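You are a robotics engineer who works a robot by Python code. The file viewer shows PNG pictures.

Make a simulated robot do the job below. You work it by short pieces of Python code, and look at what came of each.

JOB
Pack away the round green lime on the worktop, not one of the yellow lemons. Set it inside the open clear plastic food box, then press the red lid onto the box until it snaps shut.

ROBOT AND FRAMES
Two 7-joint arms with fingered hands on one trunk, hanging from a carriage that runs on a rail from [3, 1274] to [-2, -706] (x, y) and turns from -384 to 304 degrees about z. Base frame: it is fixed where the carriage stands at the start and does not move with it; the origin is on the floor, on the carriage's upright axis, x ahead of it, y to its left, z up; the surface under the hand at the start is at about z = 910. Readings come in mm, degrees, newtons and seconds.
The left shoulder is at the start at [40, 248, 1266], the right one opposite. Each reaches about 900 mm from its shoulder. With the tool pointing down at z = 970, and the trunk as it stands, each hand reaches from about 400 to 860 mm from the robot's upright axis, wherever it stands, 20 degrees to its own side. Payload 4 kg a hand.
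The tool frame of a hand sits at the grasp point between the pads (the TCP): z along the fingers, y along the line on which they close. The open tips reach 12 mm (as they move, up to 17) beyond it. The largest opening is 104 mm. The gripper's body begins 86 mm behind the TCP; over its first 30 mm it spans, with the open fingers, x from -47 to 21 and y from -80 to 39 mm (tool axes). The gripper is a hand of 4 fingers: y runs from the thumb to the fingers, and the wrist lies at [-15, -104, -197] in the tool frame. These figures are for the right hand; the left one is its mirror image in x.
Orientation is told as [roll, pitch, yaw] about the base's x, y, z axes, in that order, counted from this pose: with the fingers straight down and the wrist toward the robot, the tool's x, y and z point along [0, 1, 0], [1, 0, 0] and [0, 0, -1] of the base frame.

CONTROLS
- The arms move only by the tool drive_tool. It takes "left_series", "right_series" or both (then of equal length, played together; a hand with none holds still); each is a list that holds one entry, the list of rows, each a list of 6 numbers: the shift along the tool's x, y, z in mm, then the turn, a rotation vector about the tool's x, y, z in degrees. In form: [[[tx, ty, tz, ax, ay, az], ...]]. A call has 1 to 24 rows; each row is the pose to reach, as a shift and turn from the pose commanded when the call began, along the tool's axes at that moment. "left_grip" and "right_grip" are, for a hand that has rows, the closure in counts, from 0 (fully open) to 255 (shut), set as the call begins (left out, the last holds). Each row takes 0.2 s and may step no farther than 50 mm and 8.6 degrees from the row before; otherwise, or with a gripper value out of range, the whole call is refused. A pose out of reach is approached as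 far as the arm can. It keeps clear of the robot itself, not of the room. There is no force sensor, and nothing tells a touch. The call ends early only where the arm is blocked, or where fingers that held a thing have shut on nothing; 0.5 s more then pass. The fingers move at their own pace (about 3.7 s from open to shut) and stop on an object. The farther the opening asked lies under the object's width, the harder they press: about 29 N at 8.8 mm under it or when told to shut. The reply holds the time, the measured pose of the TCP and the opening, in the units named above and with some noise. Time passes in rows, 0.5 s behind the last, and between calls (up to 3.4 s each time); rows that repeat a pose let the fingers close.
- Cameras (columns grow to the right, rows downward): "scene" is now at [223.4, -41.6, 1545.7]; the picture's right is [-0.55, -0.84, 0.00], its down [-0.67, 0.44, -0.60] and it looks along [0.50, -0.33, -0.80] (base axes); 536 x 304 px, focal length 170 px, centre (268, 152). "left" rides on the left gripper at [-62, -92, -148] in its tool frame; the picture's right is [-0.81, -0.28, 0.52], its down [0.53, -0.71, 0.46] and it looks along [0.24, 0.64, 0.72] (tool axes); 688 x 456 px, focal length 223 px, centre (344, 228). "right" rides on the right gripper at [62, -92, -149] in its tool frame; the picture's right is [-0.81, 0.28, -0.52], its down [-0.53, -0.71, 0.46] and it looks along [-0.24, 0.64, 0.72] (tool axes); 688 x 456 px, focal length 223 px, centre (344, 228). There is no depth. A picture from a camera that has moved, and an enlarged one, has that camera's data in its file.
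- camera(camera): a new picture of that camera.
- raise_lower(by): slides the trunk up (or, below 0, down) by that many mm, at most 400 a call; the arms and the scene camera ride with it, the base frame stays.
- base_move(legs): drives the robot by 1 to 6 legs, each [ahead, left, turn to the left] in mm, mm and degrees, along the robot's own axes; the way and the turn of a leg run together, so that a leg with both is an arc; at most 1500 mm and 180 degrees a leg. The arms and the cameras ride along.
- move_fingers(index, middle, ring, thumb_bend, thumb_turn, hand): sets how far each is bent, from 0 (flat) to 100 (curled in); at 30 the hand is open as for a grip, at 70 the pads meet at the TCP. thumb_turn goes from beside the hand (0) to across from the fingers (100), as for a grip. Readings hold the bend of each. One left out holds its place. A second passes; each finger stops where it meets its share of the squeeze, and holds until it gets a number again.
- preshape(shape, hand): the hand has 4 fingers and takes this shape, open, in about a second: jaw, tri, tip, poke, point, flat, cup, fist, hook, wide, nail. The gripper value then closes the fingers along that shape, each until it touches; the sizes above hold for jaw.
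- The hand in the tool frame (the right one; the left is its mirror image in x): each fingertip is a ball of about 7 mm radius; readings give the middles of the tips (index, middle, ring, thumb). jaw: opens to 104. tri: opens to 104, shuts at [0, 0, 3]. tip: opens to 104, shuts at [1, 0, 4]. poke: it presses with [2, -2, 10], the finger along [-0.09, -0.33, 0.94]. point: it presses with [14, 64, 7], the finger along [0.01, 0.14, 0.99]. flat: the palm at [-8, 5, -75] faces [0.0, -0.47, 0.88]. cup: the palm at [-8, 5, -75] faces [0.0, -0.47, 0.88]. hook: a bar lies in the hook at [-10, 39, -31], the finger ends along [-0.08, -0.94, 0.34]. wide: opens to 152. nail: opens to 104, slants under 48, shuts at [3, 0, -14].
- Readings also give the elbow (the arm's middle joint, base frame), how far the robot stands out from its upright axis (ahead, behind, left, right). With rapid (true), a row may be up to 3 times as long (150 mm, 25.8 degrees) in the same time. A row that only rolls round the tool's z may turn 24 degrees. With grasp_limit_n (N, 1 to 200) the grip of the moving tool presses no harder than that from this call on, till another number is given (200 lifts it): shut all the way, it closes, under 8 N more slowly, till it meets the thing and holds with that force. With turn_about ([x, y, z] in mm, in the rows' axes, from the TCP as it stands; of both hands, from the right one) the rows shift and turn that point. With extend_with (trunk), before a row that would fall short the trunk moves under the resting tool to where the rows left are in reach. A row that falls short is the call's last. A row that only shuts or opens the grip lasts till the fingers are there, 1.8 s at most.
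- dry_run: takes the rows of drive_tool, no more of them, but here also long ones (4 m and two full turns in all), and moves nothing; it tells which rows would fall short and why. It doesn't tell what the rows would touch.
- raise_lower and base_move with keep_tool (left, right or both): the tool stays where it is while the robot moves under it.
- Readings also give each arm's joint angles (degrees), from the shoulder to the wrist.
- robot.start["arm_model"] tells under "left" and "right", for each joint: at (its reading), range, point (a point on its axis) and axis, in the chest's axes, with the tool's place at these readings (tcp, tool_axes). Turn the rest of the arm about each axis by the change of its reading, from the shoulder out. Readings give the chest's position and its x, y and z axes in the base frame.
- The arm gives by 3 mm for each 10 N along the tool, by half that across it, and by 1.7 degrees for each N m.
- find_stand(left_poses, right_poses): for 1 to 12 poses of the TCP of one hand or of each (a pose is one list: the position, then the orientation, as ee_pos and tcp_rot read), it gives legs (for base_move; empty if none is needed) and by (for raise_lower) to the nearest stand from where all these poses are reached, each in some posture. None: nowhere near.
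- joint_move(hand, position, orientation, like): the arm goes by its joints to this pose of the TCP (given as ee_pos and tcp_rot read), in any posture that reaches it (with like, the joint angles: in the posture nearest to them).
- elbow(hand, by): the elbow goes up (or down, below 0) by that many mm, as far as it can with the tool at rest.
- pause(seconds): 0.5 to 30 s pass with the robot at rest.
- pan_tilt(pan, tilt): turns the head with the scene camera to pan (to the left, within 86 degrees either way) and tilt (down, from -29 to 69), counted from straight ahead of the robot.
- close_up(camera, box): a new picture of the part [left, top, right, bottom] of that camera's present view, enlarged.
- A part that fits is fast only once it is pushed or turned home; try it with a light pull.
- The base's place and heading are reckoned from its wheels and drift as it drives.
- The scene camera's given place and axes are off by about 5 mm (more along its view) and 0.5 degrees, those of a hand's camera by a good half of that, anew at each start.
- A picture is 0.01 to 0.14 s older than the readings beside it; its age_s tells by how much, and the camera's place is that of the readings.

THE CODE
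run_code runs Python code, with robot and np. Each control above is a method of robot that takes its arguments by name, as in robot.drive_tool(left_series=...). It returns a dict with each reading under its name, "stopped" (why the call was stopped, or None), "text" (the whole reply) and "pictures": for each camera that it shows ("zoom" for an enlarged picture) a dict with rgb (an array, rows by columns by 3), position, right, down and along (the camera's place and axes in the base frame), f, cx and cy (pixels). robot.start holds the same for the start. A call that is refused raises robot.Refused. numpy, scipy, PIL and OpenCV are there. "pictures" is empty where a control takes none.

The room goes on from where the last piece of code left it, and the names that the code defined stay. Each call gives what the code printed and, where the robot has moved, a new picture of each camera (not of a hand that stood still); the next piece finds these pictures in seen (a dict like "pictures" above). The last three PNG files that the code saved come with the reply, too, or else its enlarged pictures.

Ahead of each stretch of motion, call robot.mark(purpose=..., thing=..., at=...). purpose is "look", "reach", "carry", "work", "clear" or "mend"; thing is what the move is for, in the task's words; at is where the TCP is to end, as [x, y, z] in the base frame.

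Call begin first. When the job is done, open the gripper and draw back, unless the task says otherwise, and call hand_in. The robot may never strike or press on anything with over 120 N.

Request:
begin()

```text
The code runs in /workdir/runs/start0.
clock: 0.0
left_ee_pos: [610.7, 486.7, 1229.1]
left_tcp_rot: [0.0, 0.1, 0.0]
left_grip_width: 103.7
left_shape: jaw
left_bend: [30.0, 30.0, 30.0, 30.0, 97.0]
left_fingertips: [[-5.5, 58.1, 2.8], [11.9, 59.1, 4.2], [28.5, 60.0, -0.4], [0.3, -59.2, 1.7]]
left_joint angles: [67.9, 58.4, -29.5, 80.8, 62.8, -90.8, 6.8]
left_elbow: [218.6, 514.3, 1220.2]
right_ee_pos: [434.6, -396.8, 1258.6]
right_tcp_rot: [0.0, 0.0, 0.0]
right_grip_width: 103.9
right_shape: jaw
right_bend: [30.0, 30.0, 30.0, 30.0, 97.0]
right_fingertips: [[5.9, 57.9, 2.5], [-11.0, 58.7, 4.2], [-27.4, 58.6, 0.3], [0.9, -59.4, 1.8]]
right_joint angles: [37.4, 87.5, -2.9, 121.8, 86.6, -89.2, 31.9]
right_elbow: [74.5, -571.8, 1270.1]
trunk travel left (down, up): [-388.0, 375.0]
robot x, y, heading: [-1.1, 1.0, 0.0]
stands out: [687.0, 94.0, 592.0, 642.0]
chest position: [0.4, 0.7, 1265.9]
chest axes: [[1.0, 0.0, 0.0], [0.0, 1.0, 0.0], [0.0, 0.0, 1.0]]
head pan, tilt: [-33.2, 53.5]
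at 0 s; pictures: scene, right, left
```

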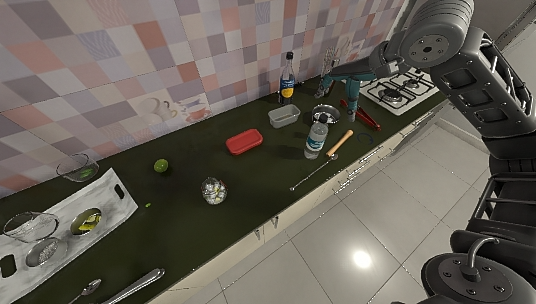

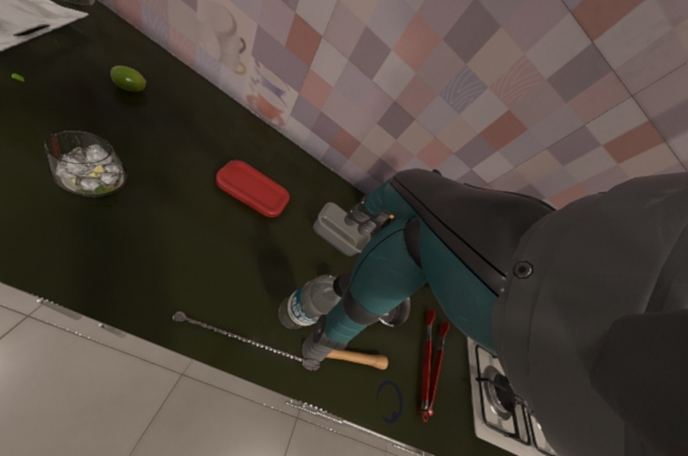

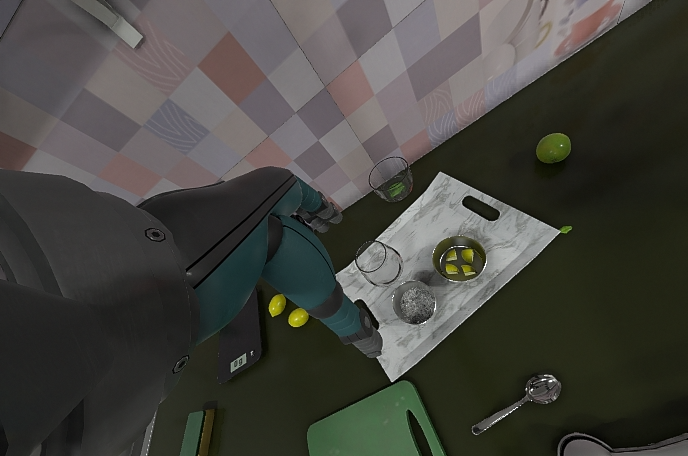

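```python
from PIL import Image
import json
S=robot.start
print(S.keys())
for k,p in S['pictures'].items():
    print(k,{a:(b if a!='rgb' else b.shape) for a,b in p.items()})
def ray(p,u,v):
    d=np.array(p['along'])+np.array(p['right'])*(u-p['cx'])/p['f']+np.array(p['down'])*(v-p['cy'])/p['f']
    return np.array(p['position'],float),d/np.linalg.norm(d)
def onz(p,u,v,z):
    o,d=ray(p,u,v); return o+d*(z-o[2])/d[2]
def proj(p,X):
    d=np.array(X,float)-np.array(p['position'])
    z=d@np.array(p['along'])
    return np.stack([p['cx']+p['f']*(d@np.array(p['right']))/z,p['cy']+p['f']*(d@np.array(p['down']))/z],-1)
def tri(*obs):
    A=np.zeros((3,3));b=np.zeros(3);rs=[]
    for p,u,v in obs:
        o,d=ray(p,u,v);M=np.eye(3)-np.outer(d,d);A+=M;b+=M@o;rs.append((o,M))
    X=np.linalg.solve(A,b)
    return X,[float(np.linalg.norm(M@(X-o))) for o,M in rs]
P=S['pictures']
print(tri((P['scene'],161,165.5),(P['right'],128,78),(P['left'],553.5,148)))
print(tri((P['scene'],244,141),(P['right'],253,187)))
z1=robot.close_up(camera='scene',box=[215,85,345,175])
z2=robot.close_up(camera='right',box=[200,140,400,280])
z3=robot.close_up(camera='scene',box=[130,135,240,215])
print(z1['text'])
print(json.dumps(S['arm_model']))
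```

```text
dict_keys(['stopped', 'text', 'clock', 'left_ee_pos', 'left_tcp_rot', 'left_grip_width', 'left_shape', 'left_bend', 'left_fingertips', 'left_joint angles', 'left_elbow', 'right_ee_pos', 'right_tcp_rot', 'right_grip_width', 'right_shape', 'right_bend', 'right_fingertips', 'right_joint angles', 'right_elbow', 'trunk travel left (down, up)', 'robot x, y, heading', 'stands out', 'chest position', 'chest axes', 'head pan, tilt', 'pictures', 'arm_model'])
scene {'position': array([ 223.4,  -41.6, 1545.7]), 'right': array([-0.5481, -0.8364,  0.    ]), 'down': array([-0.6722,  0.4405, -0.5951]), 'along': array([ 0.4978, -0.3262, -0.8036]), 'f': 170.1, 'cx': 268.0, 'cy': 152.0, 'age_s': 0.056, 'rgb': (304, 536, 3)}
right {'position': array([ 340.6, -335.1, 1406.5]), 'right': array([ 0.2759, -0.8101,  0.5173]), 'down': array([-0.7122, -0.5337, -0.4558]), 'along': array([ 0.6454, -0.2426, -0.7243]), 'f': 222.7, 'cx': 344.0, 'cy': 228.0, 'age_s': 0.046, 'rgb': (456, 688, 3)}
left {'position': array([ 518. ,  426.2, 1378.8]), 'right': array([-0.2748, -0.8108, -0.5169]), 'down': array([-0.7134,  0.5324, -0.4556]), 'along': array([ 0.6446,  0.2436, -0.7246]), 'f': 222.7, 'cx': 344.0, 'cy': 228.0, 'age_s': 0.024, 'rgb': (456, 688, 3)}
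(array([785.46487755, 127.4645321 , 936.92560999]), [2.3466113599681453, 5.158196941867201, 3.056412991329868])
(array([ 714.28049781, -230.64357727,  932.8397157 ]), [3.598056897006549, 3.598056897006822])
3.38 times; it has an f, cx and cy of its own
{"left": {"at": [67.92, 58.41, -29.49, 80.81, 62.77, -90.83, 6.81], "range": [[-66.0, 170.0], [-23.0, 147.0], [-147.0, 147.0], [2.0, 144.0], [-164.0, 164.0], [-115.0, 115.0], [-172.0, 172.0]], "point": [[40.0, 176.5, 0.0], [40.0, 248.3, 0.0], [87.2, 331.2, -19.1], [219.5, 516.8, -43.9], [318.9, 530.5, 15.5], [506.4, 502.2, 161.1], [539.5, 502.2, 117.1]], "axis": [[0.0, -1.0, 0.0], [0.3759, 0.0, 0.9267], [-0.4854, -0.8519, 0.1969], [0.502, -0.4559, -0.7349], [-0.7841, 0.1186, -0.6092], [-0.0947, -0.9929, -0.0713], [-0.6018, 0.0001, 0.7986]], "slides": [false, false, false, false, false, false, false], "tcp": [610.8, 487.2, -36.2], "tool_axes": [[0.0001, 1.0, 0.0], [1.0, -0.0001, 0.0], [0.0, 0.0, -1.0]]}, "right": {"at": [37.43, 87.52, -2.88, 121.84, 86.62, -89.22, 31.9], "range": [[-66.0, 170.0], [-23.0, 147.0], [-147.0, 147.0], [2.0, 144.0], [-164.0, 164.0], [-115.0, 115.0], [-172.0, 172.0]], "point": [[40.0, -176.5, 0.0], [40.0, -248.3, 0.0], [42.6, -345.5, -3.3], [73.9, -572.4, 6.3], [165.1, -539.0, 70.8], [329.0, -412.5, 190.4], [362.1, -412.5, 146.4]], "axis": [[0.0, -1.0, 0.0], [-0.7941, 0.0, -0.6078], [0.0263, -0.9991, -0.0344], [-0.5666, -0.0433, 0.8229], [0.6858, 0.5289, 0.5], [0.4226, -0.8487, 0.3181], [0.6018, 0.0004, -0.7987]], "slides": [false, false, false, false, false, false, false], "tcp": [433.4, -397.5, -6.9], "tool_axes": [[-0.0007, 1.0, -0.0001], [1.0, 0.0007, 0.0], [0.0, -0.0001, -1.0]]}}
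at 0 s; pictures: 002_zoom.png, 003_zoom.png, 004_zoom.png
```

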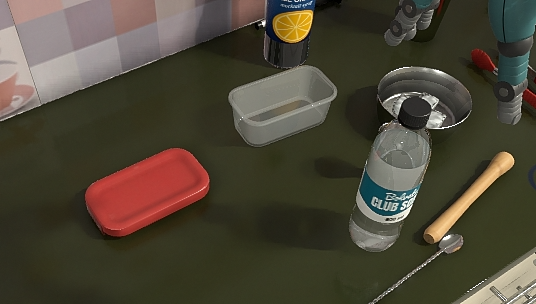

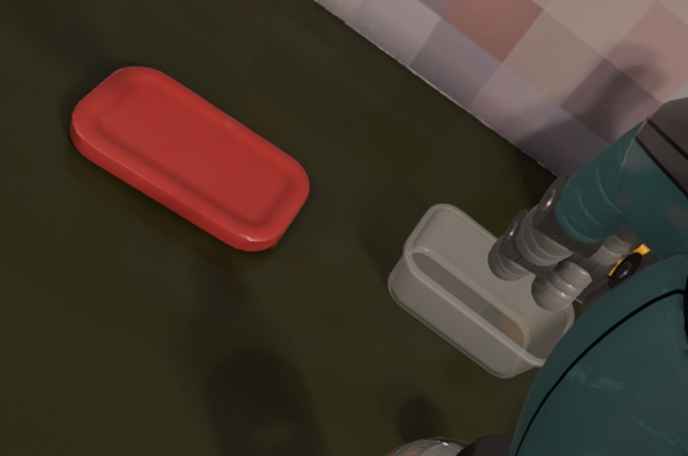

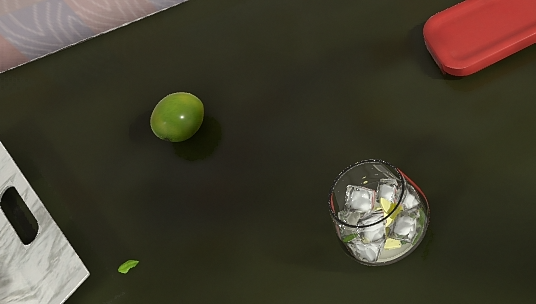

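```python
def save(rgb,name,s=1):
    im=Image.fromarray(np.asarray(rgb).astype(np.uint8))
    if s!=1: im=im.resize((int(im.width*s),int(im.height*s)),Image.BICUBIC)
    im.save(name)
def zoom(cam,box):
    return robot.close_up(camera=cam,box=box)['pictures']['zoom']
zb=zoom('scene',[254,98,316,133]); save(zb['rgb'],'zb.png',2)
zl=zoom('scene',[213,124,275,159]); save(zl['rgb'],'zl.png',2)
zbr=zoom('right',[295,192,400,262]); save(zbr['rgb'],'zbr.png',1.5)
for p in (zb,zl,zbr): print({a:(b if a!='rgb' else b.shape) for a,b in p.items()})
```

```text
{'position': array([ 223.4,  -41.6, 1545.7]), 'right': array([-0.5481, -0.8364,  0.    ]), 'down': array([-0.6722,  0.4405, -0.5951]), 'along': array([ 0.4978, -0.3262, -0.8036]), 'f': 1470.8, 'cx': 121.0, 'cy': 467.5, 'age_s': 0.056, 'rgb': (304, 536, 3)}
{'position': array([ 223.4,  -41.6, 1545.7]), 'right': array([-0.5481, -0.8364,  0.    ]), 'down': array([-0.6722,  0.4405, -0.5951]), 'along': array([ 0.4978, -0.3262, -0.8036]), 'f': 1470.8, 'cx': 475.5, 'cy': 242.8, 'age_s': 0.056, 'rgb': (304, 536, 3)}
{'position': array([ 340.6, -335.1, 1406.5]), 'right': array([ 0.2759, -0.8101,  0.5173]), 'down': array([-0.7122, -0.5337, -0.4558]), 'along': array([ 0.6454, -0.2426, -0.7243]), 'f': 1450.7, 'cx': 321.2, 'cy': 234.5, 'age_s': 0.046, 'rgb': (456, 688, 3)}
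at 0 s; pictures: zb.png, zl.png, zbr.png
```

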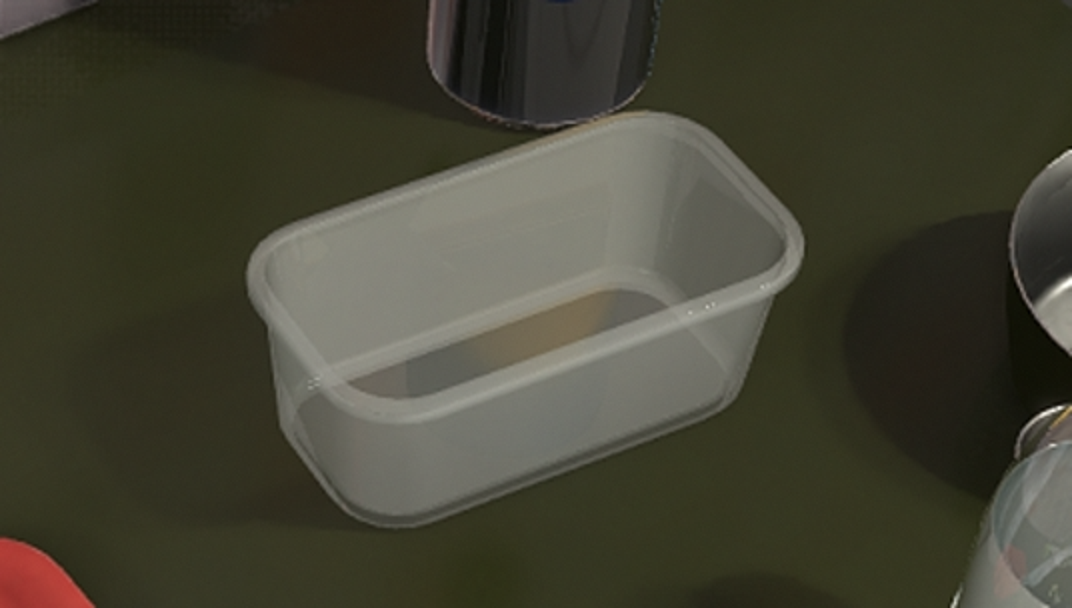

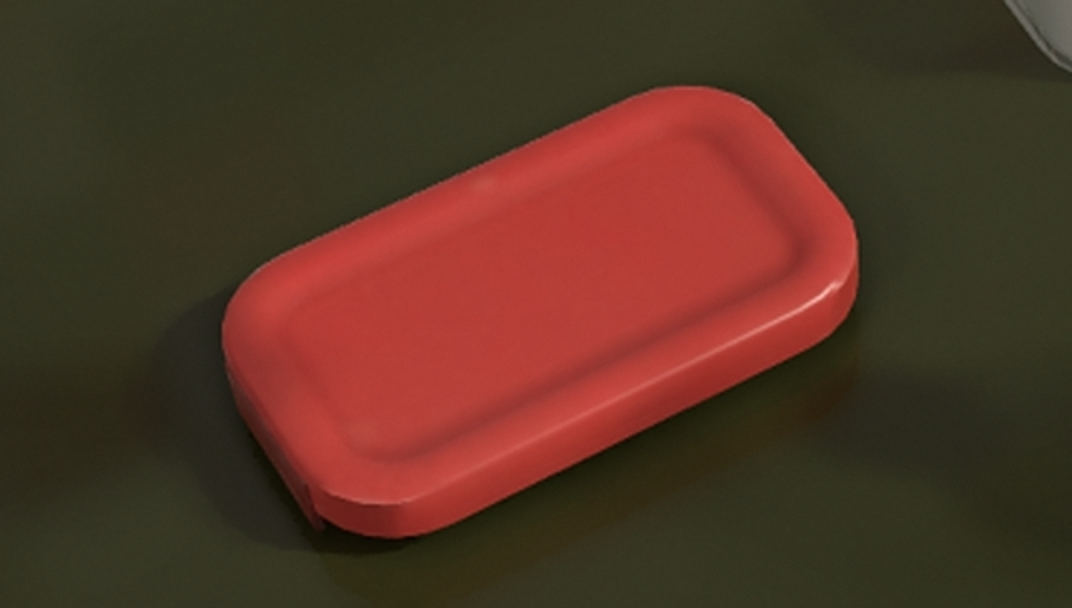

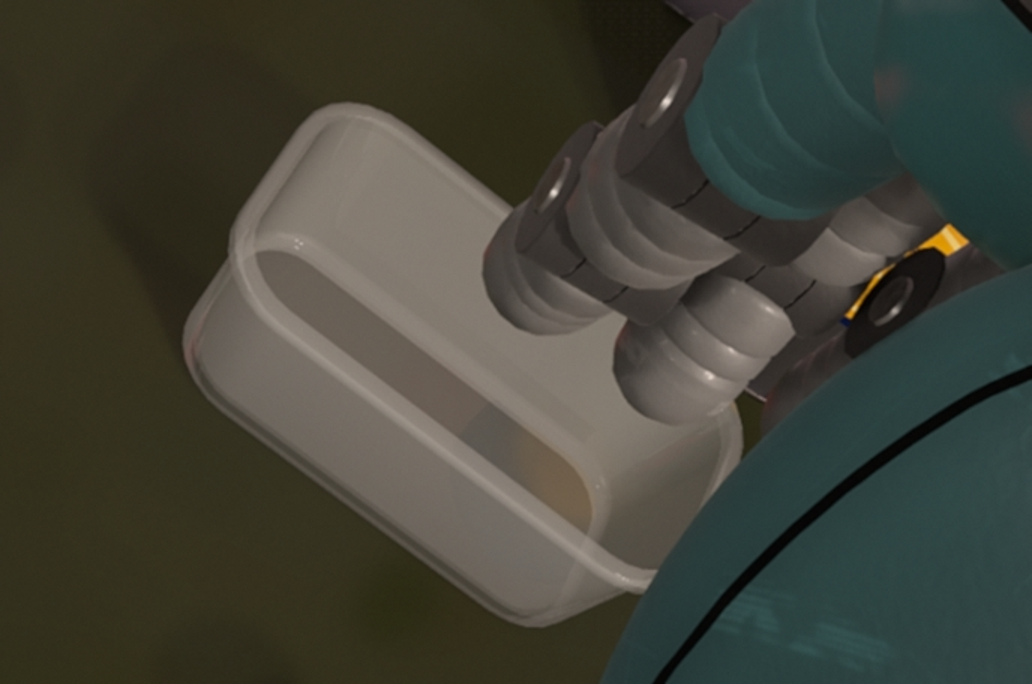

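```python
zlr=zoom('right',[202,154,305,222]); save(zlr['rgb'],'zlr.png',1.5)
zls=zoom('scene',[140,153,183,177])
zlR=zoom('right',[98,58,158,98])
zlL=zoom('left',[523,128,583,168])
im=Image.new('RGB',(536+688*2,456))
im.paste(Image.fromarray(zls['rgb']),(0,0));im.paste(Image.fromarray(zlR['rgb']),(536,0));im.paste(Image.fromarray(zlL['rgb']),(536+688,0));im.save('lime.png')
zz=zoom('scene',[240,35,400,170]); save(zz['rgb'],'zz.png',2.5)
print({a:(b if a!='rgb' else b.shape) for a,b in zz.items()})
```

```text
{'position': array([ 223.4,  -41.6, 1545.7]), 'right': array([-0.5481, -0.8364,  0.    ]), 'down': array([-0.6722,  0.4405, -0.5951]), 'along': array([ 0.4978, -0.3262, -0.8036]), 'f': 383.1, 'cx': 150.9, 'cy': 263.5, 'age_s': 0.056, 'rgb': (304, 536, 3)}
at 0 s; pictures: zlr.png, lime.png, zz.png
```

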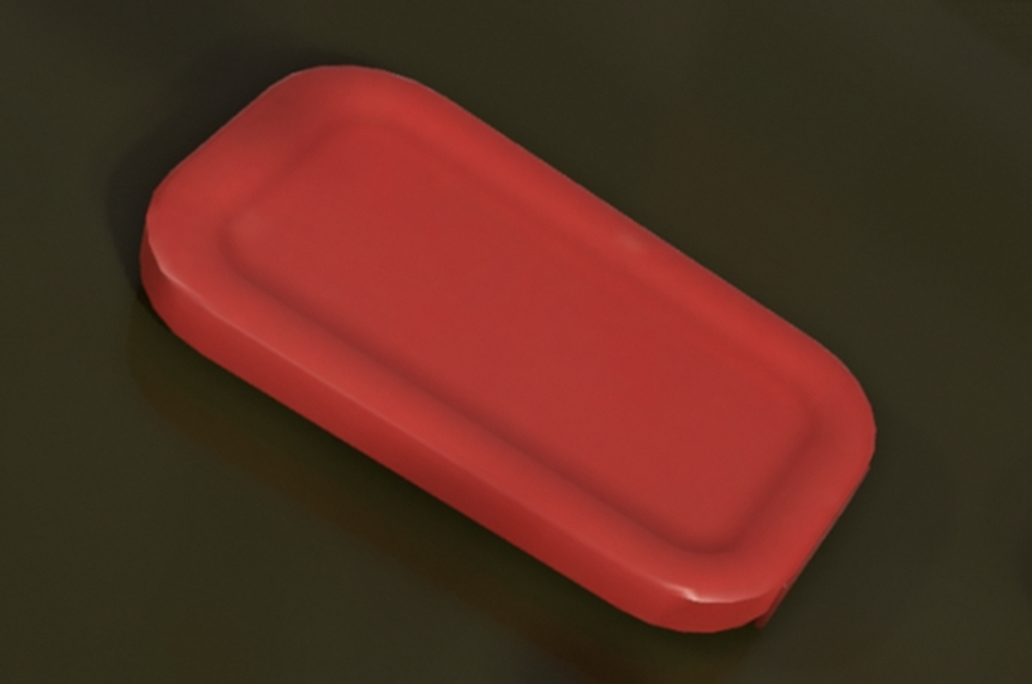

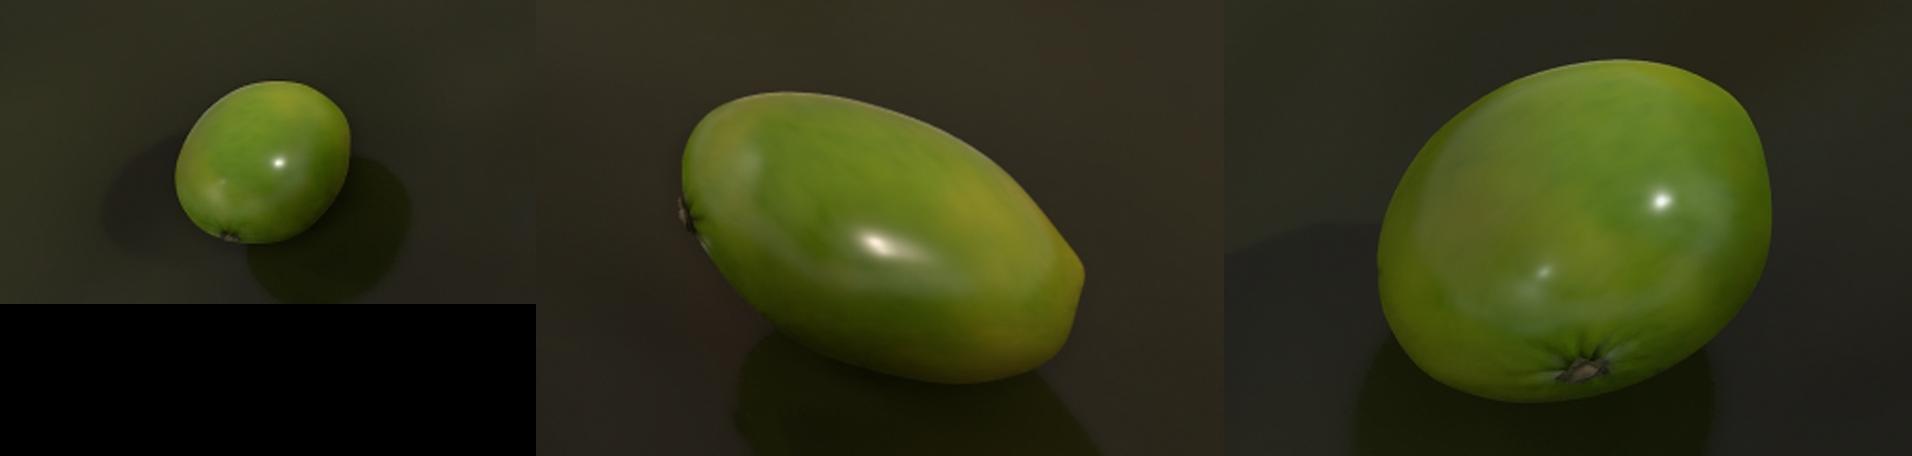

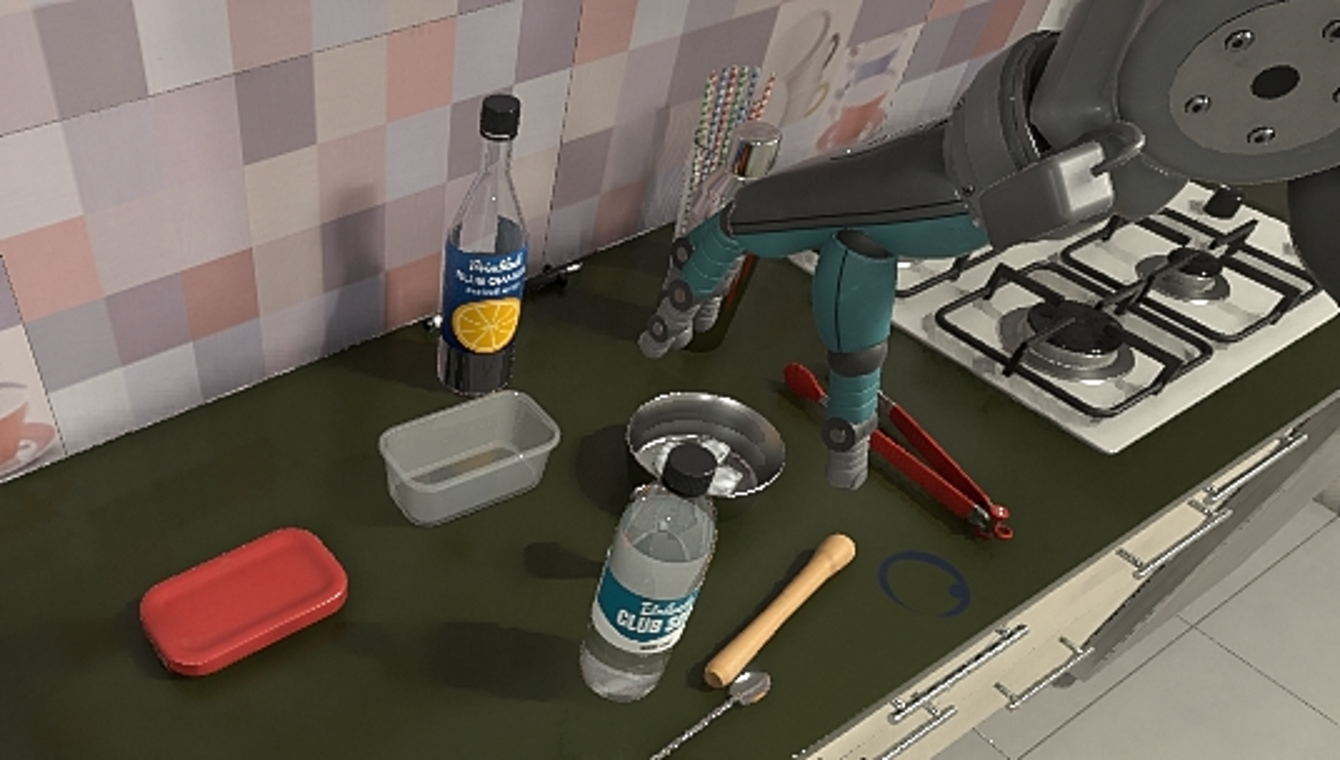

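```python
import cv2
from scipy.optimize import least_squares
from scipy.spatial import ConvexHull
from scipy.spatial.transform import Rotation as Rot
np.set_printoptions(precision=1,suppress=True)
def rrect(cx,cy,yaw,W,L,r,z,n=8):
    # W along local x, L along local y
    pts=[]
    for sx,sy,a0 in ((1,1,0),(-1,1,90),(-1,-1,180),(1,-1,270)):
        for a in np.radians(np.linspace(a0,a0+90,n)):
            pts.append([sx*(W/2-r)+r*np.cos(a),sy*(L/2-r)+r*np.sin(a)])
    pts=np.array(pts);c,s=np.cos(np.radians(yaw)),np.sin(np.radians(yaw))
    xy=pts@np.array([[c,s],[-s,c]])+[cx,cy]
    return np.c_[xy,np.full(len(xy),z)]
def sdist_convex(poly,pts):
    h=ConvexHull(poly)
    return (pts@h.equations[:,:2].T+h.equations[:,2]).max(1)
def contour(mask,step=5):
    cs,_=cv2.findContours(mask.astype(np.uint8),cv2.RETR_EXTERNAL,cv2.CHAIN_APPROX_NONE)
    c=max(cs,key=cv2.contourArea)[:,0,:].astype(float)+0.5
    return c[::step]
def redmask(p):
    a=p['rgb'].astype(float); return (a[...,0]>1.6*a[...,1])&(a[...,0]>55)
def greenmask(p):
    a=cv2.GaussianBlur(p['rgb'],(0,0),1).astype(float); return (a[...,1]-a[...,2]>32)
cl=[(zl,contour(redmask(zl))),(zlr,contour(redmask(zlr)))]
def lidpts(q):
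    cx,cy,yaw,W,L,r,z0,z1=q
    return np.r_[rrect(cx,cy,yaw,W,L,r,z0),rrect(cx,cy,yaw,W,L,r,z1)]
f=lambda q: np.concatenate([sdist_convex(proj(p,lidpts(q)),c) for p,c in cl])
r=least_squares(f,[714,-230,0,85,150,20,915,932],loss='soft_l1');print('lid both',r.x,np.std(r.fun))
for p,c in cl:
    r=least_squares(lambda q:sdist_convex(proj(p,lidpts([*q[:6],914,q[6]])),c),[714,-230,0,85,150,20,932],loss='soft_l1');print('lid single',r.x,np.std(r.fun))
# lime
sph=np.array([[np.sin(t)*np.cos(a),np.sin(t)*np.sin(a),np.cos(t)] for t in np.linspace(0.05,np.pi-0.05,30) for a in np.linspace(0,2*np.pi,60,endpoint=False)])
def ell(q):
    return (sph*[q[3],q[4],q[4]])@Rot.from_euler('z',q[5],degrees=True).as_matrix().T+q[:3]
cg=[(p,contour(greenmask(p))) for p in (zls,zlR,zlL)]
def f(q):
    return np.concatenate([sdist_convex(proj(p,ell(q))+q[6+2*i:8+2*i]*p['f']/800,c)*800/p['f'] for i,(p,c) in enumerate(cg)]+[q[6:]*0.2])
r=least_squares(f,[785,127,937,32,25,-45,0,0,0,0,0,0],loss='soft_l1');print('lime',r.x,np.std(r.fun))
print('stem',tri((zls,230,237),(zlR,683-536,213),(zlL,1583-1224,370)))
# box
rimS=np.array([[247,280],[256,250],[280,230],[400,186],[520,146],[610,116],[650,111],[690,120],[720,141],[790,213],[803,245],[795,275],[770,293],[600,357],[430,417],[390,422],[350,413],[320,391],[260,310]])/2
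botS=np.array([[283,437],[335,503],[365,522],[400,527],[430,520],[580,463],[715,414],[735,398]])/2
rimR=np.array([[229,245],[240,212],[275,158],[305,119],[325,105],[350,101],[380,110],[440,152],[505,202],[742,430],[735,475],[640,593],[605,580],[430,452],[270,330],[240,290]])/1.5
botR=np.array([[184,345],[192,378],[215,405],[350,503],[495,612],[530,627],[560,621]])/1.5
def fb(q,views):
    cx,cy,yaw,W,L,r,zt,Wb,Lb,rb,z0=q
    out=[]
    for p,rim,bot in views:
        out+= [sdist_convex(proj(p,rrect(cx,cy,yaw,W,L,r,zt)),rim),sdist_convex(proj(p,rrect(cx,cy,yaw,Wb,Lb,rb,z0)),bot)]
    out.append([0.5*((W-Wb)-(L-Lb))*0.3])
    return np.concatenate(out)
V=[(zb,rimS,botS),(zbr,rimR,botR)]
r=least_squares(lambda q:fb(q,V),[720,-430,0,80,145,20,970,65,130,15,910]);print('box',r.x,np.std(r.fun))
for v in V:
    r=least_squares(lambda q:fb([*q,910],[v]),[720,-430,0,80,145,20,970,65,130,15]);print('box1',r.x,np.std(r.fun))
def post(p,base,top,s=1):
    b=onz(p,base[0]/s,base[1]/s,910);o,d=ray(p,top[0]/s,top[1]/s)
    t=((b-o)[:2]@d[:2])/(d[:2]@d[:2]);return b,o+d*t
print('soda',post(zz,(622,665),(690,460),2.5))
print('blue',post(zz,(476,372),(501,102),2.5))
print('bowl',[onz(zz,u/2.5,v/2.5,970) for u,v in((627,440),(785,455),(700,393),(720,497))])
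print('wall',[onz(zz,u/2.5,v/2.5,910) for u,v in((0,485),(420,322),(670,228))])
print('edge',[onz(zz,u/2.5,v/2.5,910) for u,v in((810,750),(1330,390))])
print('glass',tri((P['scene'],212,188),(P['right'],78,152)))
```

```text
lid both [ 717.6 -235.4   -0.   100.   171.6   31.1  916.   928.8] 4.971635542726555
lid single [ 725.3 -236.1   -0.3   98.8  171.3   31.9  927.5] 0.6072325905509706
lid single [ 718.3 -235.1    0.    99.2  172.    31.   928. ] 0.653249380184196
lime [775.  127.4 942.9  28.6  23.  -41.2   2.6  -6.3  11.7  12.3 -26.   -4.3] 1.0211444914865522
stem (array([762.6, 144.4, 934.1]), [2.182597631588916, 5.547749187466908, 3.781293779802802])
box [ 747.8 -488.9   -4.7   95.4  164.3   28.5  958.8   87.9  155.3   29.1
  913.1] 2.827483271293094
box1 [ 747.1 -485.8   -5.7   92.   161.9   26.6  962.7   73.8  146.1   22.7] 0.5616283363521896
box1 [ 742.3 -488.    -5.2   93.9  163.8   26.9  963.    74.8  143.3   19.7] 0.483736496975999
soda (array([ 501.6, -464.4,  910. ]), array([ 503.2, -463.3, 1130.5]))
blue (array([ 876.5, -594.9,  910. ]), array([ 877.4, -593.7, 1179.7]))
bowl [array([ 661.8, -597.7,  970. ]), array([ 569.9, -701.5,  970. ]), array([ 673.9, -700.1,  970. ]), array([ 563.3, -614.7,  970. ])]
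wall [array([ 987. , -111.7,  910. ]), array([ 982.4, -596.1,  910. ]), array([ 973.7, -966.7,  910. ])]
edge [array([ 360.9, -530.9,  910. ]), array([  364.4, -1321.6,   910. ])]
glass (array([539.1, -16.8, 992.2]), [3.0463800416092246, 3.0463800416092512])
at 0 s; pictures: none, as the robot has not moved
```

```python
R0=np.array([[0,1,0],[1,0,0],[0,0,-1.]]).T
def Rof(rpy): return Rot.from_euler('xyz',rpy,degrees=True).as_matrix()@R0
def rpyof(R): return Rot.from_matrix(R@R0.T).as_euler('xyz',degrees=True)
AM=S['arm_model']
def fk(side,q,cp,ca):
    m=AM[side];pts=np.array(m['point'],float);ax=np.array(m['axis'],float);tcp=np.array(m['tcp'],float);T=np.array(m['tool_axes'],float).T
    for i in range(7):
        Rm=Rot.from_rotvec(ax[i]/np.linalg.norm(ax[i])*np.radians(q[i]-m['at'][i])).as_matrix();o=pts[i].copy()
        pts[i+1:]=(pts[i+1:]-o)@Rm.T+o;ax[i+1:]=ax[i+1:]@Rm.T;tcp=Rm@(tcp-o)+o;T=Rm@T
    C=np.array(ca,float).T
    return pts@C.T+cp,C@tcp+cp,C@T
def chest(y,h,z=1266):
    c,s=np.cos(np.radians(h)),np.sin(np.radians(h));return np.array([0,y,z]),[[c,s,0],[-s,c,0],[0,0,1]]
def ik(side,pos,rpy,cp,ca,q0,ez=None):
    rg=np.array(AM[side]['range'])
    def f(q):
        pts,t,T=fk(side,q,cp,ca)
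        return np.r_[t-pos,Rot.from_matrix(T@Rof(rpy).T).as_rotvec()*300,(q-q0)*0.01,[] if ez is None else [(pts[3,2]-ez)*0.1]]
    r=least_squares(f,q0,bounds=(rg[:,0],rg[:,1]));return r.x,np.linalg.norm(r.fun[:6]),fk(side,r.x,cp,ca)[0]
def segd(a,b,c,d):
    t=np.linspace(0,1,50)[:,None];A=a+(b-a)*t;B=np.array(c)+(np.array(d)-np.array(c))*t
    return np.linalg.norm(A[:,None]-B[None],axis=2).min()
poses=[([783,127,1050],[0,0,49]),([783,127,940],[0,0,49]),([745,-200,1080],[0,0,-20]),([745,-487,1050],[0,0,-85]),([745,-487,943],[0,0,-85]),([720,-235,924],[0,0,0]),([745,-487,962],[0,0,-5]),([745,-487,945],[0,0,-5])]
for y,h,z in ((-280,-40,1266),(-330,-40,1320),(-330,-35,1300),(-300,-45,1320)):
    cp,ca=chest(y,h,z);q=np.array(S['left_joint angles']);print(y,h,z)
    for pos,rpy in poses:
        q,e,pts=ik('left',np.array(pos),rpy,cp,ca,q)
        print('  ',pos,rpy,q,round(e,1),'elbow',pts[3],'soda',round(segd(pts[3],pts[5],[502,-464,910],[502,-464,1130])))
print(robot.find_stand(left_poses=[p+r for p,r in poses])['text'])
print([onz(P['scene'],u,v,0) for u,v in ((410,300),(445,240),(490,190),(490,160),(437,122),(530,70))])
save(P['scene']['rgb'],'sc.png',2.5)
```

```text
-280 -40 1266
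   [783, 127, 1050] [0, 0, 49] [  8.   49.2  43.1  84.6   4.8 -97.   40.7] 0.0 elbow [ 395.2   51.4 1075.2] soda 518
   [783, 127, 940] [0, 0, 49] [  3.   41.5  42.6  80.3   2.  -84.7  44.5] 0.0 elbow [ 365.1   38.6 1038.1] soda 510
   [745, -200, 1080] [0, 0, -20] [ 19.2  42.9  18.7 104.5  33.6 -96.2  11.5] 0.0 elbow [ 416.    -7.3 1057.3] soda 372
   [745, -487, 1050] [0, 0, -85] [ 56.9  19.1  -3.7  58.2  43.5 -90.7 -46. ] 0.0 elbow [ 467.3 -211.7 1123.8] soda 205
   [745, -487, 943] [0, 0, -85] [ 49.8  17.8  -3.2  52.7  43.7 -80.3 -52.5] 0.0 elbow [ 449.4 -205.3 1089.9] soda 197
   [720, -235, 924] [0, 0, 0] [ 16.8   3.6  27.9 104.9 -11.1 -84.7   8.1] 0.0 elbow [ 304.1 -165.5  964.7] soda 260
   [745, -487, 962] [0, 0, -5] [ 42.   -5.4  10.8  73.1 -27.5 -79.8  23.6] 0.0 elbow [ 357.6 -288.1 1045.8] soda 74
   [745, -487, 945] [0, 0, -5] [ 41.   -5.3  10.9  72.  -27.4 -77.8  24.4] 0.0 elbow [ 354.7 -285.1 1041.4] soda 75
-330 -40 1320
   [783, 127, 1050] [0, 0, 49] [ 54.1 103.9 -76.3  78.   64.3 -58.3  79.2] 0.0 elbow [ 370.2  104.1 1354.6] soda 565
   [783, 127, 940] [0, 0, 49] [ 47.8  95.  -84.8  70.2  62.1 -46.1  88.6] 0.0 elbow [ 402.5   81.8 1320.5] soda 544
   [745, -200, 1080] [0, 0, -20] [ 59.6  97.  -68.8 104.3  69.3 -48.9  37.7] 0.0 elbow [ 396.6   86.3 1335.2] soda 378
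   [745, -487, 1050] [0, 0, -85] [ 66.3  49.6 -61.   64.3  94.4 -62.7 -39.6] 0.0 elbow [ 504.3 -129.2 1240.8] soda 262
   [745, -487, 943] [0, 0, -85] [ 58.3  44.4 -61.2  55.4  96.  -54.4 -48.7] 0.0 elbow [ 493.2 -148.3 1201. ] soda 230
   [720, -235, 924] [0, 0, 0] [ 37.1  82.3 -63.9 102.2  36.6 -53.6  82.5] 0.0 elbow [ 435.6   43.6 1271.8] soda 269
   [745, -487, 962] [0, 0, -5] [ 58.6  45.  -67.1  77.9  33.8 -70.9  72. ] 0.0 elbow [ 492.7 -146.  1200.1] soda 132
   [745, -487, 945] [0, 0, -5] [ 57.5  44.2 -67.6  76.4  32.9 -69.2  72.6] 0.0 elbow [ 490.5 -148.7 1194.2] soda 128
-330 -35 1300
   [783, 127, 1050] [0, 0, 49] [ 49.2  96.8 -63.2  76.3  61.  -64.6  76.1] 0.0 elbow [ 362.4  116.7 1317.8] soda 565
   [783, 127, 940] [0, 0, 49] [ 42.5  89.5 -69.7  69.7  58.2 -53.1  84.2] 0.0 elbow [ 385.    99.4 1284.1] soda 547
   [745, -200, 1080] [0, 0, -20] [ 55.6  87.6 -58.  101.1  68.2 -56.   34.7] 0.0 elbow [ 394.9   91.1 1291.1] soda 378
   [745, -487, 1050] [0, 0, -85] [ 68.1  38.8 -55.2  57.3  88.1 -68.5 -41.4] 0.0 elbow [ 490.1 -146.  1215.9] soda 251
   [745, -487, 943] [0, 0, -85] [ 60.7  34.4 -55.4  48.9  88.9 -60.1 -50.2] 0.0 elbow [ 476.9 -162.3 1177.4] soda 221
   [720, -235, 924] [0, 0, 0] [ 27.9  72.2 -44.9 100.4  35.8 -61.5  70.9] 0.0 elbow [ 410.4   54.8 1204.2] soda 269
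   [745, -487, 962] [0, 0, -5] [ 55.1  33.9 -54.9  73.1  26.6 -75.2  62.5] 0.0 elbow [ 465.8 -157.5 1152.5] soda 125
   [745, -487, 945] [0, 0, -5] [ 54.1  33.3 -55.4  71.7  25.8 -73.3  63.1] 0.0 elbow [ 463.  -159.1 1147.2] soda 122
-300 -45 1320
   [783, 127, 1050] [0, 0, 49] [ 60.6 110.3 -84.4  83.1  63.5 -58.8  82.9] 0.0 elbow [ 376.   120.6 1363.7] soda 569
   [783, 127, 940] [0, 0, 49] [ 55.4 100.9 -95.5  75.6  61.  -45.9  94.1] 0.0 elbow [ 413.7   96.2 1335.5] soda 550
   [745, -200, 1080] [0, 0, -20] [ 66.2 101.9 -76.4 107.4  67.5 -49.   42. ] 0.0 elbow [ 410.2   98.6 1341.9] soda 378
   [745, -487, 1050] [0, 0, -85] [ 67.5  55.3 -65.4  67.1  97.3 -59.2 -36.7] 0.0 elbow [ 520.4 -114.4 1252.5] soda 270
   [745, -487, 943] [0, 0, -85] [ 58.9  50.1 -65.7  58.7  99.4 -50.7 -45.5] 0.0 elbow [ 510.8 -133.2 1212.2] soda 239
   [720, -235, 924] [0, 0, 0] [ 43.7  86.7 -73.4 104.7  36.2 -53.4  89.1] 0.0 elbow [ 459.7   47.1 1291.2] soda 269
   [745, -487, 962] [0, 0, -5] [ 62.3  49.6 -73.7  79.1  37.2 -70.2  77.4] 0.0 elbow [ 513.6 -139.9 1219.4] soda 136
   [745, -487, 945] [0, 0, -5] [ 61.1  48.8 -74.2  77.6  36.3 -68.5  78.1] 0.0 elbow [ 511.7 -142.9 1213.4] soda 132
legs: [[-0.4, -152.5, 0.0], [0.0, 0.0, -90.0]]
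by: 0.0
[array([-413.7, -791.6,    0. ]), array([ -361.1, -1388.7,    -0. ]), array([ -383.5, -2219.2,     0. ]), array([ -239.7, -2638.4,     0. ]), array([  382.2, -2773.7,     0. ]), array([  156.5, -5506.3,     0. ])]
at 0 s; pictures: scene, sc.png
```

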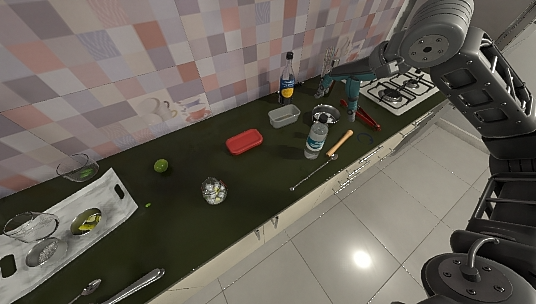

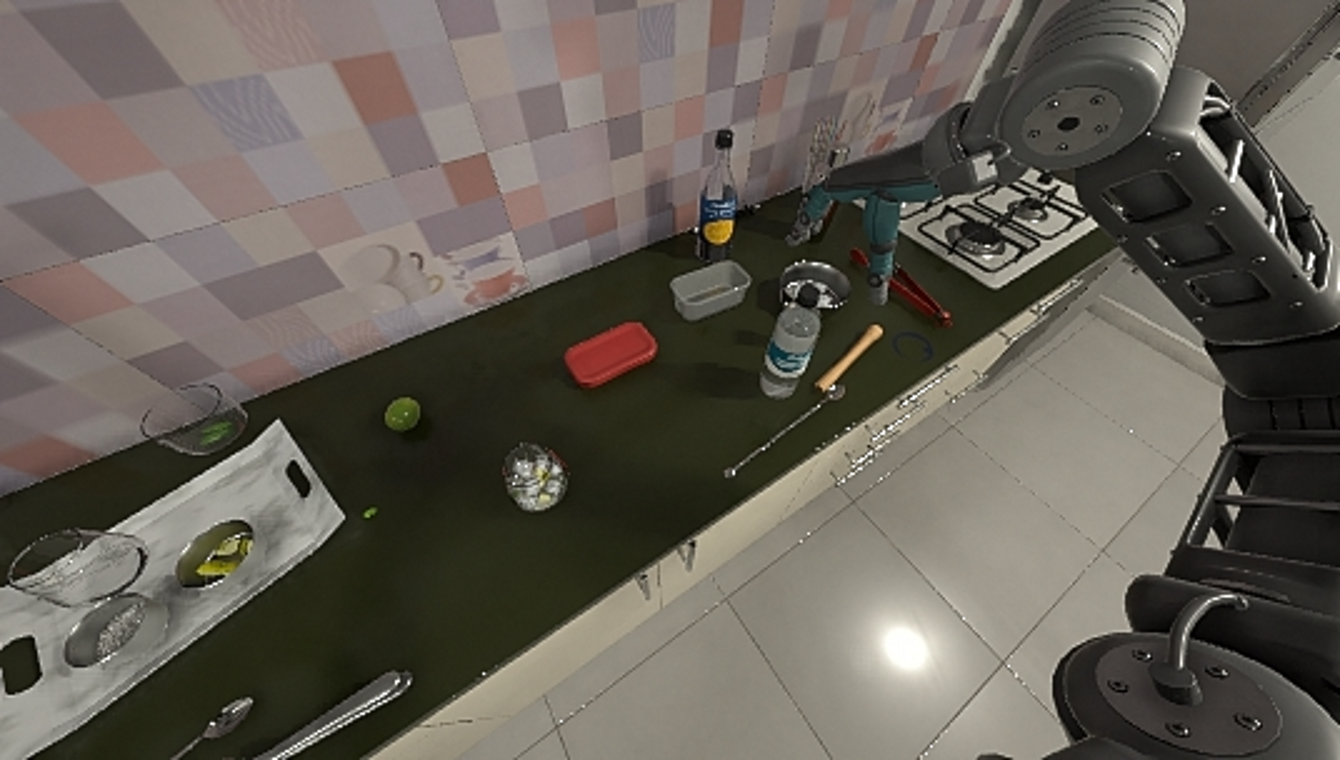

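```python
robot.mark(purpose="reach",thing="green lime",at=[783,127,938])
r=robot.base_move(legs=[[0,0,-30]]);print(r['text'])
r=robot.pan_tilt(pan=48,tilt=48);print(r['text'])
last=r
```

```text
clock: 1.7
left_ee_pos: [770.7, 121.4, 1229.1]
left_tcp_rot: [0.2, 0.1, -29.6]
left_grip_width: 103.7
left_shape: jaw
left_bend: [30.0, 30.0, 30.0, 30.0, 97.0]
left_fingertips: [[-5.5, 58.1, 2.8], [11.9, 59.1, 4.2], [28.5, 60.0, -0.4], [0.3, -59.2, 1.7]]
left_joint angles: [68.0, 58.3, -29.6, 80.7, 62.7, -91.0, 6.8]
left_elbow: [448.6, 339.0, 1219.7]
right_ee_pos: [180.7, -560.3, 1259.0]
right_tcp_rot: [0.1, -0.2, -29.4]
right_grip_width: 103.9
right_shape: jaw
right_bend: [30.0, 30.0, 30.0, 30.0, 97.0]
right_fingertips: [[5.9, 57.9, 2.5], [-11.0, 58.7, 4.2], [-27.4, 58.6, 0.3], [0.9, -59.4, 1.8]]
right_joint angles: [37.3, 87.6, -2.8, 121.8, 86.7, -89.1, 31.9]
right_elbow: [-221.1, -535.8, 1274.1]
trunk travel left (down, up): [-388.0, 375.0]
robot x, y, heading: [-0.7, -3.1, -29.7]
stands out: [687.0, 94.0, 592.0, 642.0]
chest position: [0.3, 0.4, 1265.9]
chest axes: [[0.8696, -0.4938, 0.0], [0.4938, 0.8696, -0.0003], [0.0002, 0.0003, 1.0]]
head pan, tilt: [-33.2, 53.5]
clock: 3.6
left_ee_pos: [770.9, 121.8, 1229.1]
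left_tcp_rot: [0.1, 0.0, -29.6]
left_grip_width: 103.7
left_shape: jaw
left_bend: [30.0, 30.0, 30.0, 30.0, 97.0]
left_fingertips: [[-5.5, 58.1, 2.8], [11.9, 59.1, 4.2], [28.5, 60.0, -0.4], [0.3, -59.2, 1.7]]
left_joint angles: [67.9, 58.4, -29.5, 80.8, 62.8, -90.8, 6.8]
left_elbow: [448.6, 339.0, 1219.7]
right_ee_pos: [180.7, -560.0, 1258.7]
right_tcp_rot: [0.0, -0.1, -29.4]
right_grip_width: 103.9
right_shape: jaw
right_bend: [30.0, 30.0, 30.0, 30.0, 97.0]
right_fingertips: [[5.9, 57.9, 2.5], [-11.0, 58.7, 4.2], [-27.4, 58.6, 0.3], [0.9, -59.4, 1.8]]
right_joint angles: [37.8, 87.2, -3.1, 121.8, 86.4, -89.5, 31.9]
right_elbow: [-216.6, -536.7, 1273.0]
trunk travel left (down, up): [-388.0, 375.0]
robot x, y, heading: [-0.7, -3.1, -29.7]
stands out: [687.0, 94.0, 592.0, 642.0]
chest position: [0.4, 0.7, 1265.9]
chest axes: [[0.8696, -0.4938, 0.0], [0.4938, 0.8696, 0.0], [0.0, 0.0, 1.0]]
head pan, tilt: [48.1, 48.0]
at 4 s; pictures: scene, right, left
```

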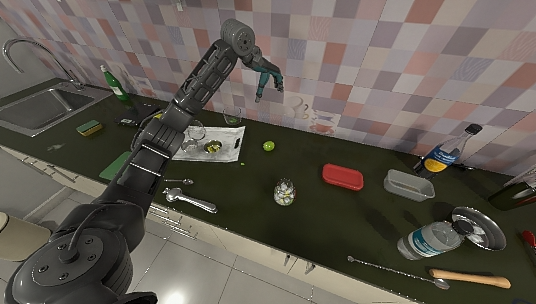

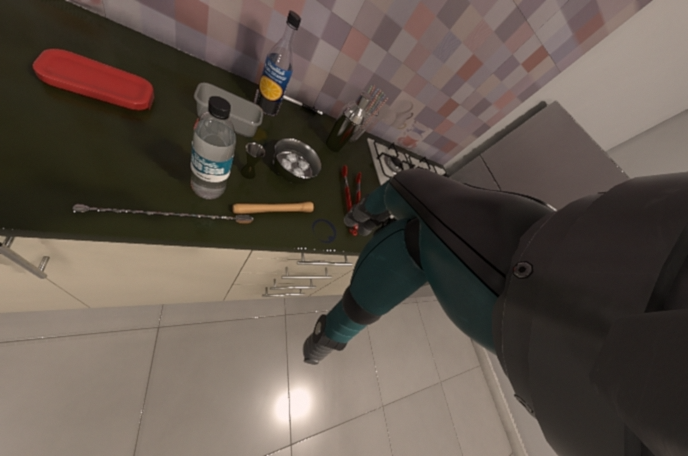

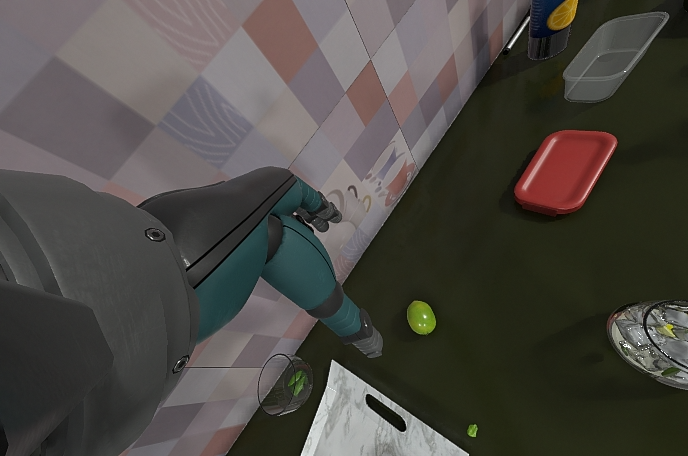

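```python
P1=dict(seen)
def zoomat(cam,X,half,p=None):
    p=p or seen[cam];u,v=proj(p,X);H,W=p['rgb'].shape[:2];hw=half;hh=half*H/W
    u=min(max(u,hw),W-hw);v=min(max(v,hh),H-hh)
    return zoom(cam,[int(round(x)) for x in (u-hw,v-hh,u+hw,v+hh)])
a=zoomat('left',[783,127,935],50);b=zoomat('scene',[783,127,935],35)
cg=[(p,contour(greenmask(p),3)) for p in (a,zlL,b,zls)]
def f(q):
    return np.concatenate([sdist_convex(proj(p,ell(q))+q[6+2*i:8+2*i]*p['f']/600,c)*600/p['f']*8/np.sqrt(len(c)) for i,(p,c) in enumerate(cg)]+[q[6:]*0.3])
r=least_squares(f,[785,127,937,32,25,-45]+[0]*8,loss='soft_l1');print('lime',r.x,np.std(r.fun))
r1=least_squares(lambda q:sdist_convex(proj(a,ell(np.array([q[0],q[1],910+q[3],q[2],q[3],q[4]]))),cg[0][1]),[783,127,30,24,-41],loss='soft_l1');print('lime from hand cam',r1.x)
L1=zoomat('left',[722,-235,920],80);B1=zoomat('left',[745,-487,940],80)
L1s=zoomat('scene',[722,-235,920],40);B1s=zoomat('scene',[745,-487,940],40)
save(a['rgb'],'a.png');save(L1['rgb'],'L1.png',1.5);save(B1['rgb'],'B1.png',1.5)
print('jigger',post(P1['right'],(248,174),(255,150)))
print('soda cap',tri((P1['right'],219,103),(zz,690/2.5,460/2.5)))
print('blue cap',tri((P1['right'],294,14),(zz,501/2.5,102/2.5)))
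def pose(side='left',r=None):
    r=r or last
    return np.array(r[side+'_ee_pos'],float),Rof(r[side+'_tcp_rot'])
def rows_from(p0,Rm0,poses):
    return [[float(x) for x in np.r_[Rm0.T@(p-p0),np.degrees(Rot.from_matrix(Rm0.T@R).as_rotvec())]] for p,R in poses]
def line(p0,Ra,p1,Rb,n,ease=True):
    t=np.arange(1,n+1)/n
    if ease: t=0.5*t+0.5*(3*t**2-2*t**3)
    rv=Rot.from_matrix(Ra.T@Rb).as_rotvec()
    return [(p0+(np.array(p1)-p0)*s,Ra@Rot.from_rotvec(rv*s).as_matrix()) for s in t]
p0,Ra=pose()
ps=line(p0,Ra,[783,127,1010],Rof([0,0,42]),10)+line(np.array([783,127,1010.]),Rof([0,0,42]),[783,127,937],Rof([0,0,42]),4)
print(robot.dry_run(left_series=[rows_from(p0,Ra,ps)])['text'])
q=np.array(last['left_joint angles'])
for p,R in ps[2::3]+ps[-1:]:
    q,e,pts=ik('left',p,rpyof(R),np.array(last['chest position']),last['chest axes'],q);print(q,e,pts[3])
```

```text
lime [789.2 125.8 933.9  29.2  24.4 -39.1  -0.1  -5.5  -1.4  -1.1  -4.7   1.7
  -0.5   0.3] 0.35812219546209884
lime from hand cam [790.9 122.9  29.4  24.6 -40.1]
jigger (array([ 561.2, -544.1,  910. ]), array([ 561.5, -542.6,  999.5]))
soda cap (array([ 500.4, -459.1, 1134.6]), [0.003217500697810726, 0.003217500697517935])
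blue cap (array([ 875.6, -592.2, 1180.8]), [0.10865126301628703, 0.10865126301657836])
every row is in reach
left fingertips at the last pose, as now bent (base frame): [[830.0, 162.0, 935.0], [820.0, 175.0, 934.0], [809.0, 188.0, 938.0], [740.0, 88.0, 936.0]]
[ 59.7  60.4 -31.1  88.3  52.5 -88.3  28.7] 0.0010211497617894404 [ 435.4  354.9 1200.9]
[ 53.3  57.1 -35.2  89.6  36.7 -92.5  56.8] 0.0009872718283809978 [ 433.8  342.6 1171.9]
[ 51.1  50.3 -38.7  82.8  25.8 -98.8  77.2] 0.0006581317075300127 [ 438.5  310.5 1145.3]
[ 48.1  47.9 -40.   79.   23.2 -96.4  82.9] 0.00019312569168727372 [ 434.1  301.7 1128.5]
[ 45.7  46.9 -40.9  76.8  22.  -92.6  84.6] 0.00012470776317715252 [ 429.2  299.4 1117.4]
at 4 s; pictures: scene, a.png, L1.png, B1.png
```

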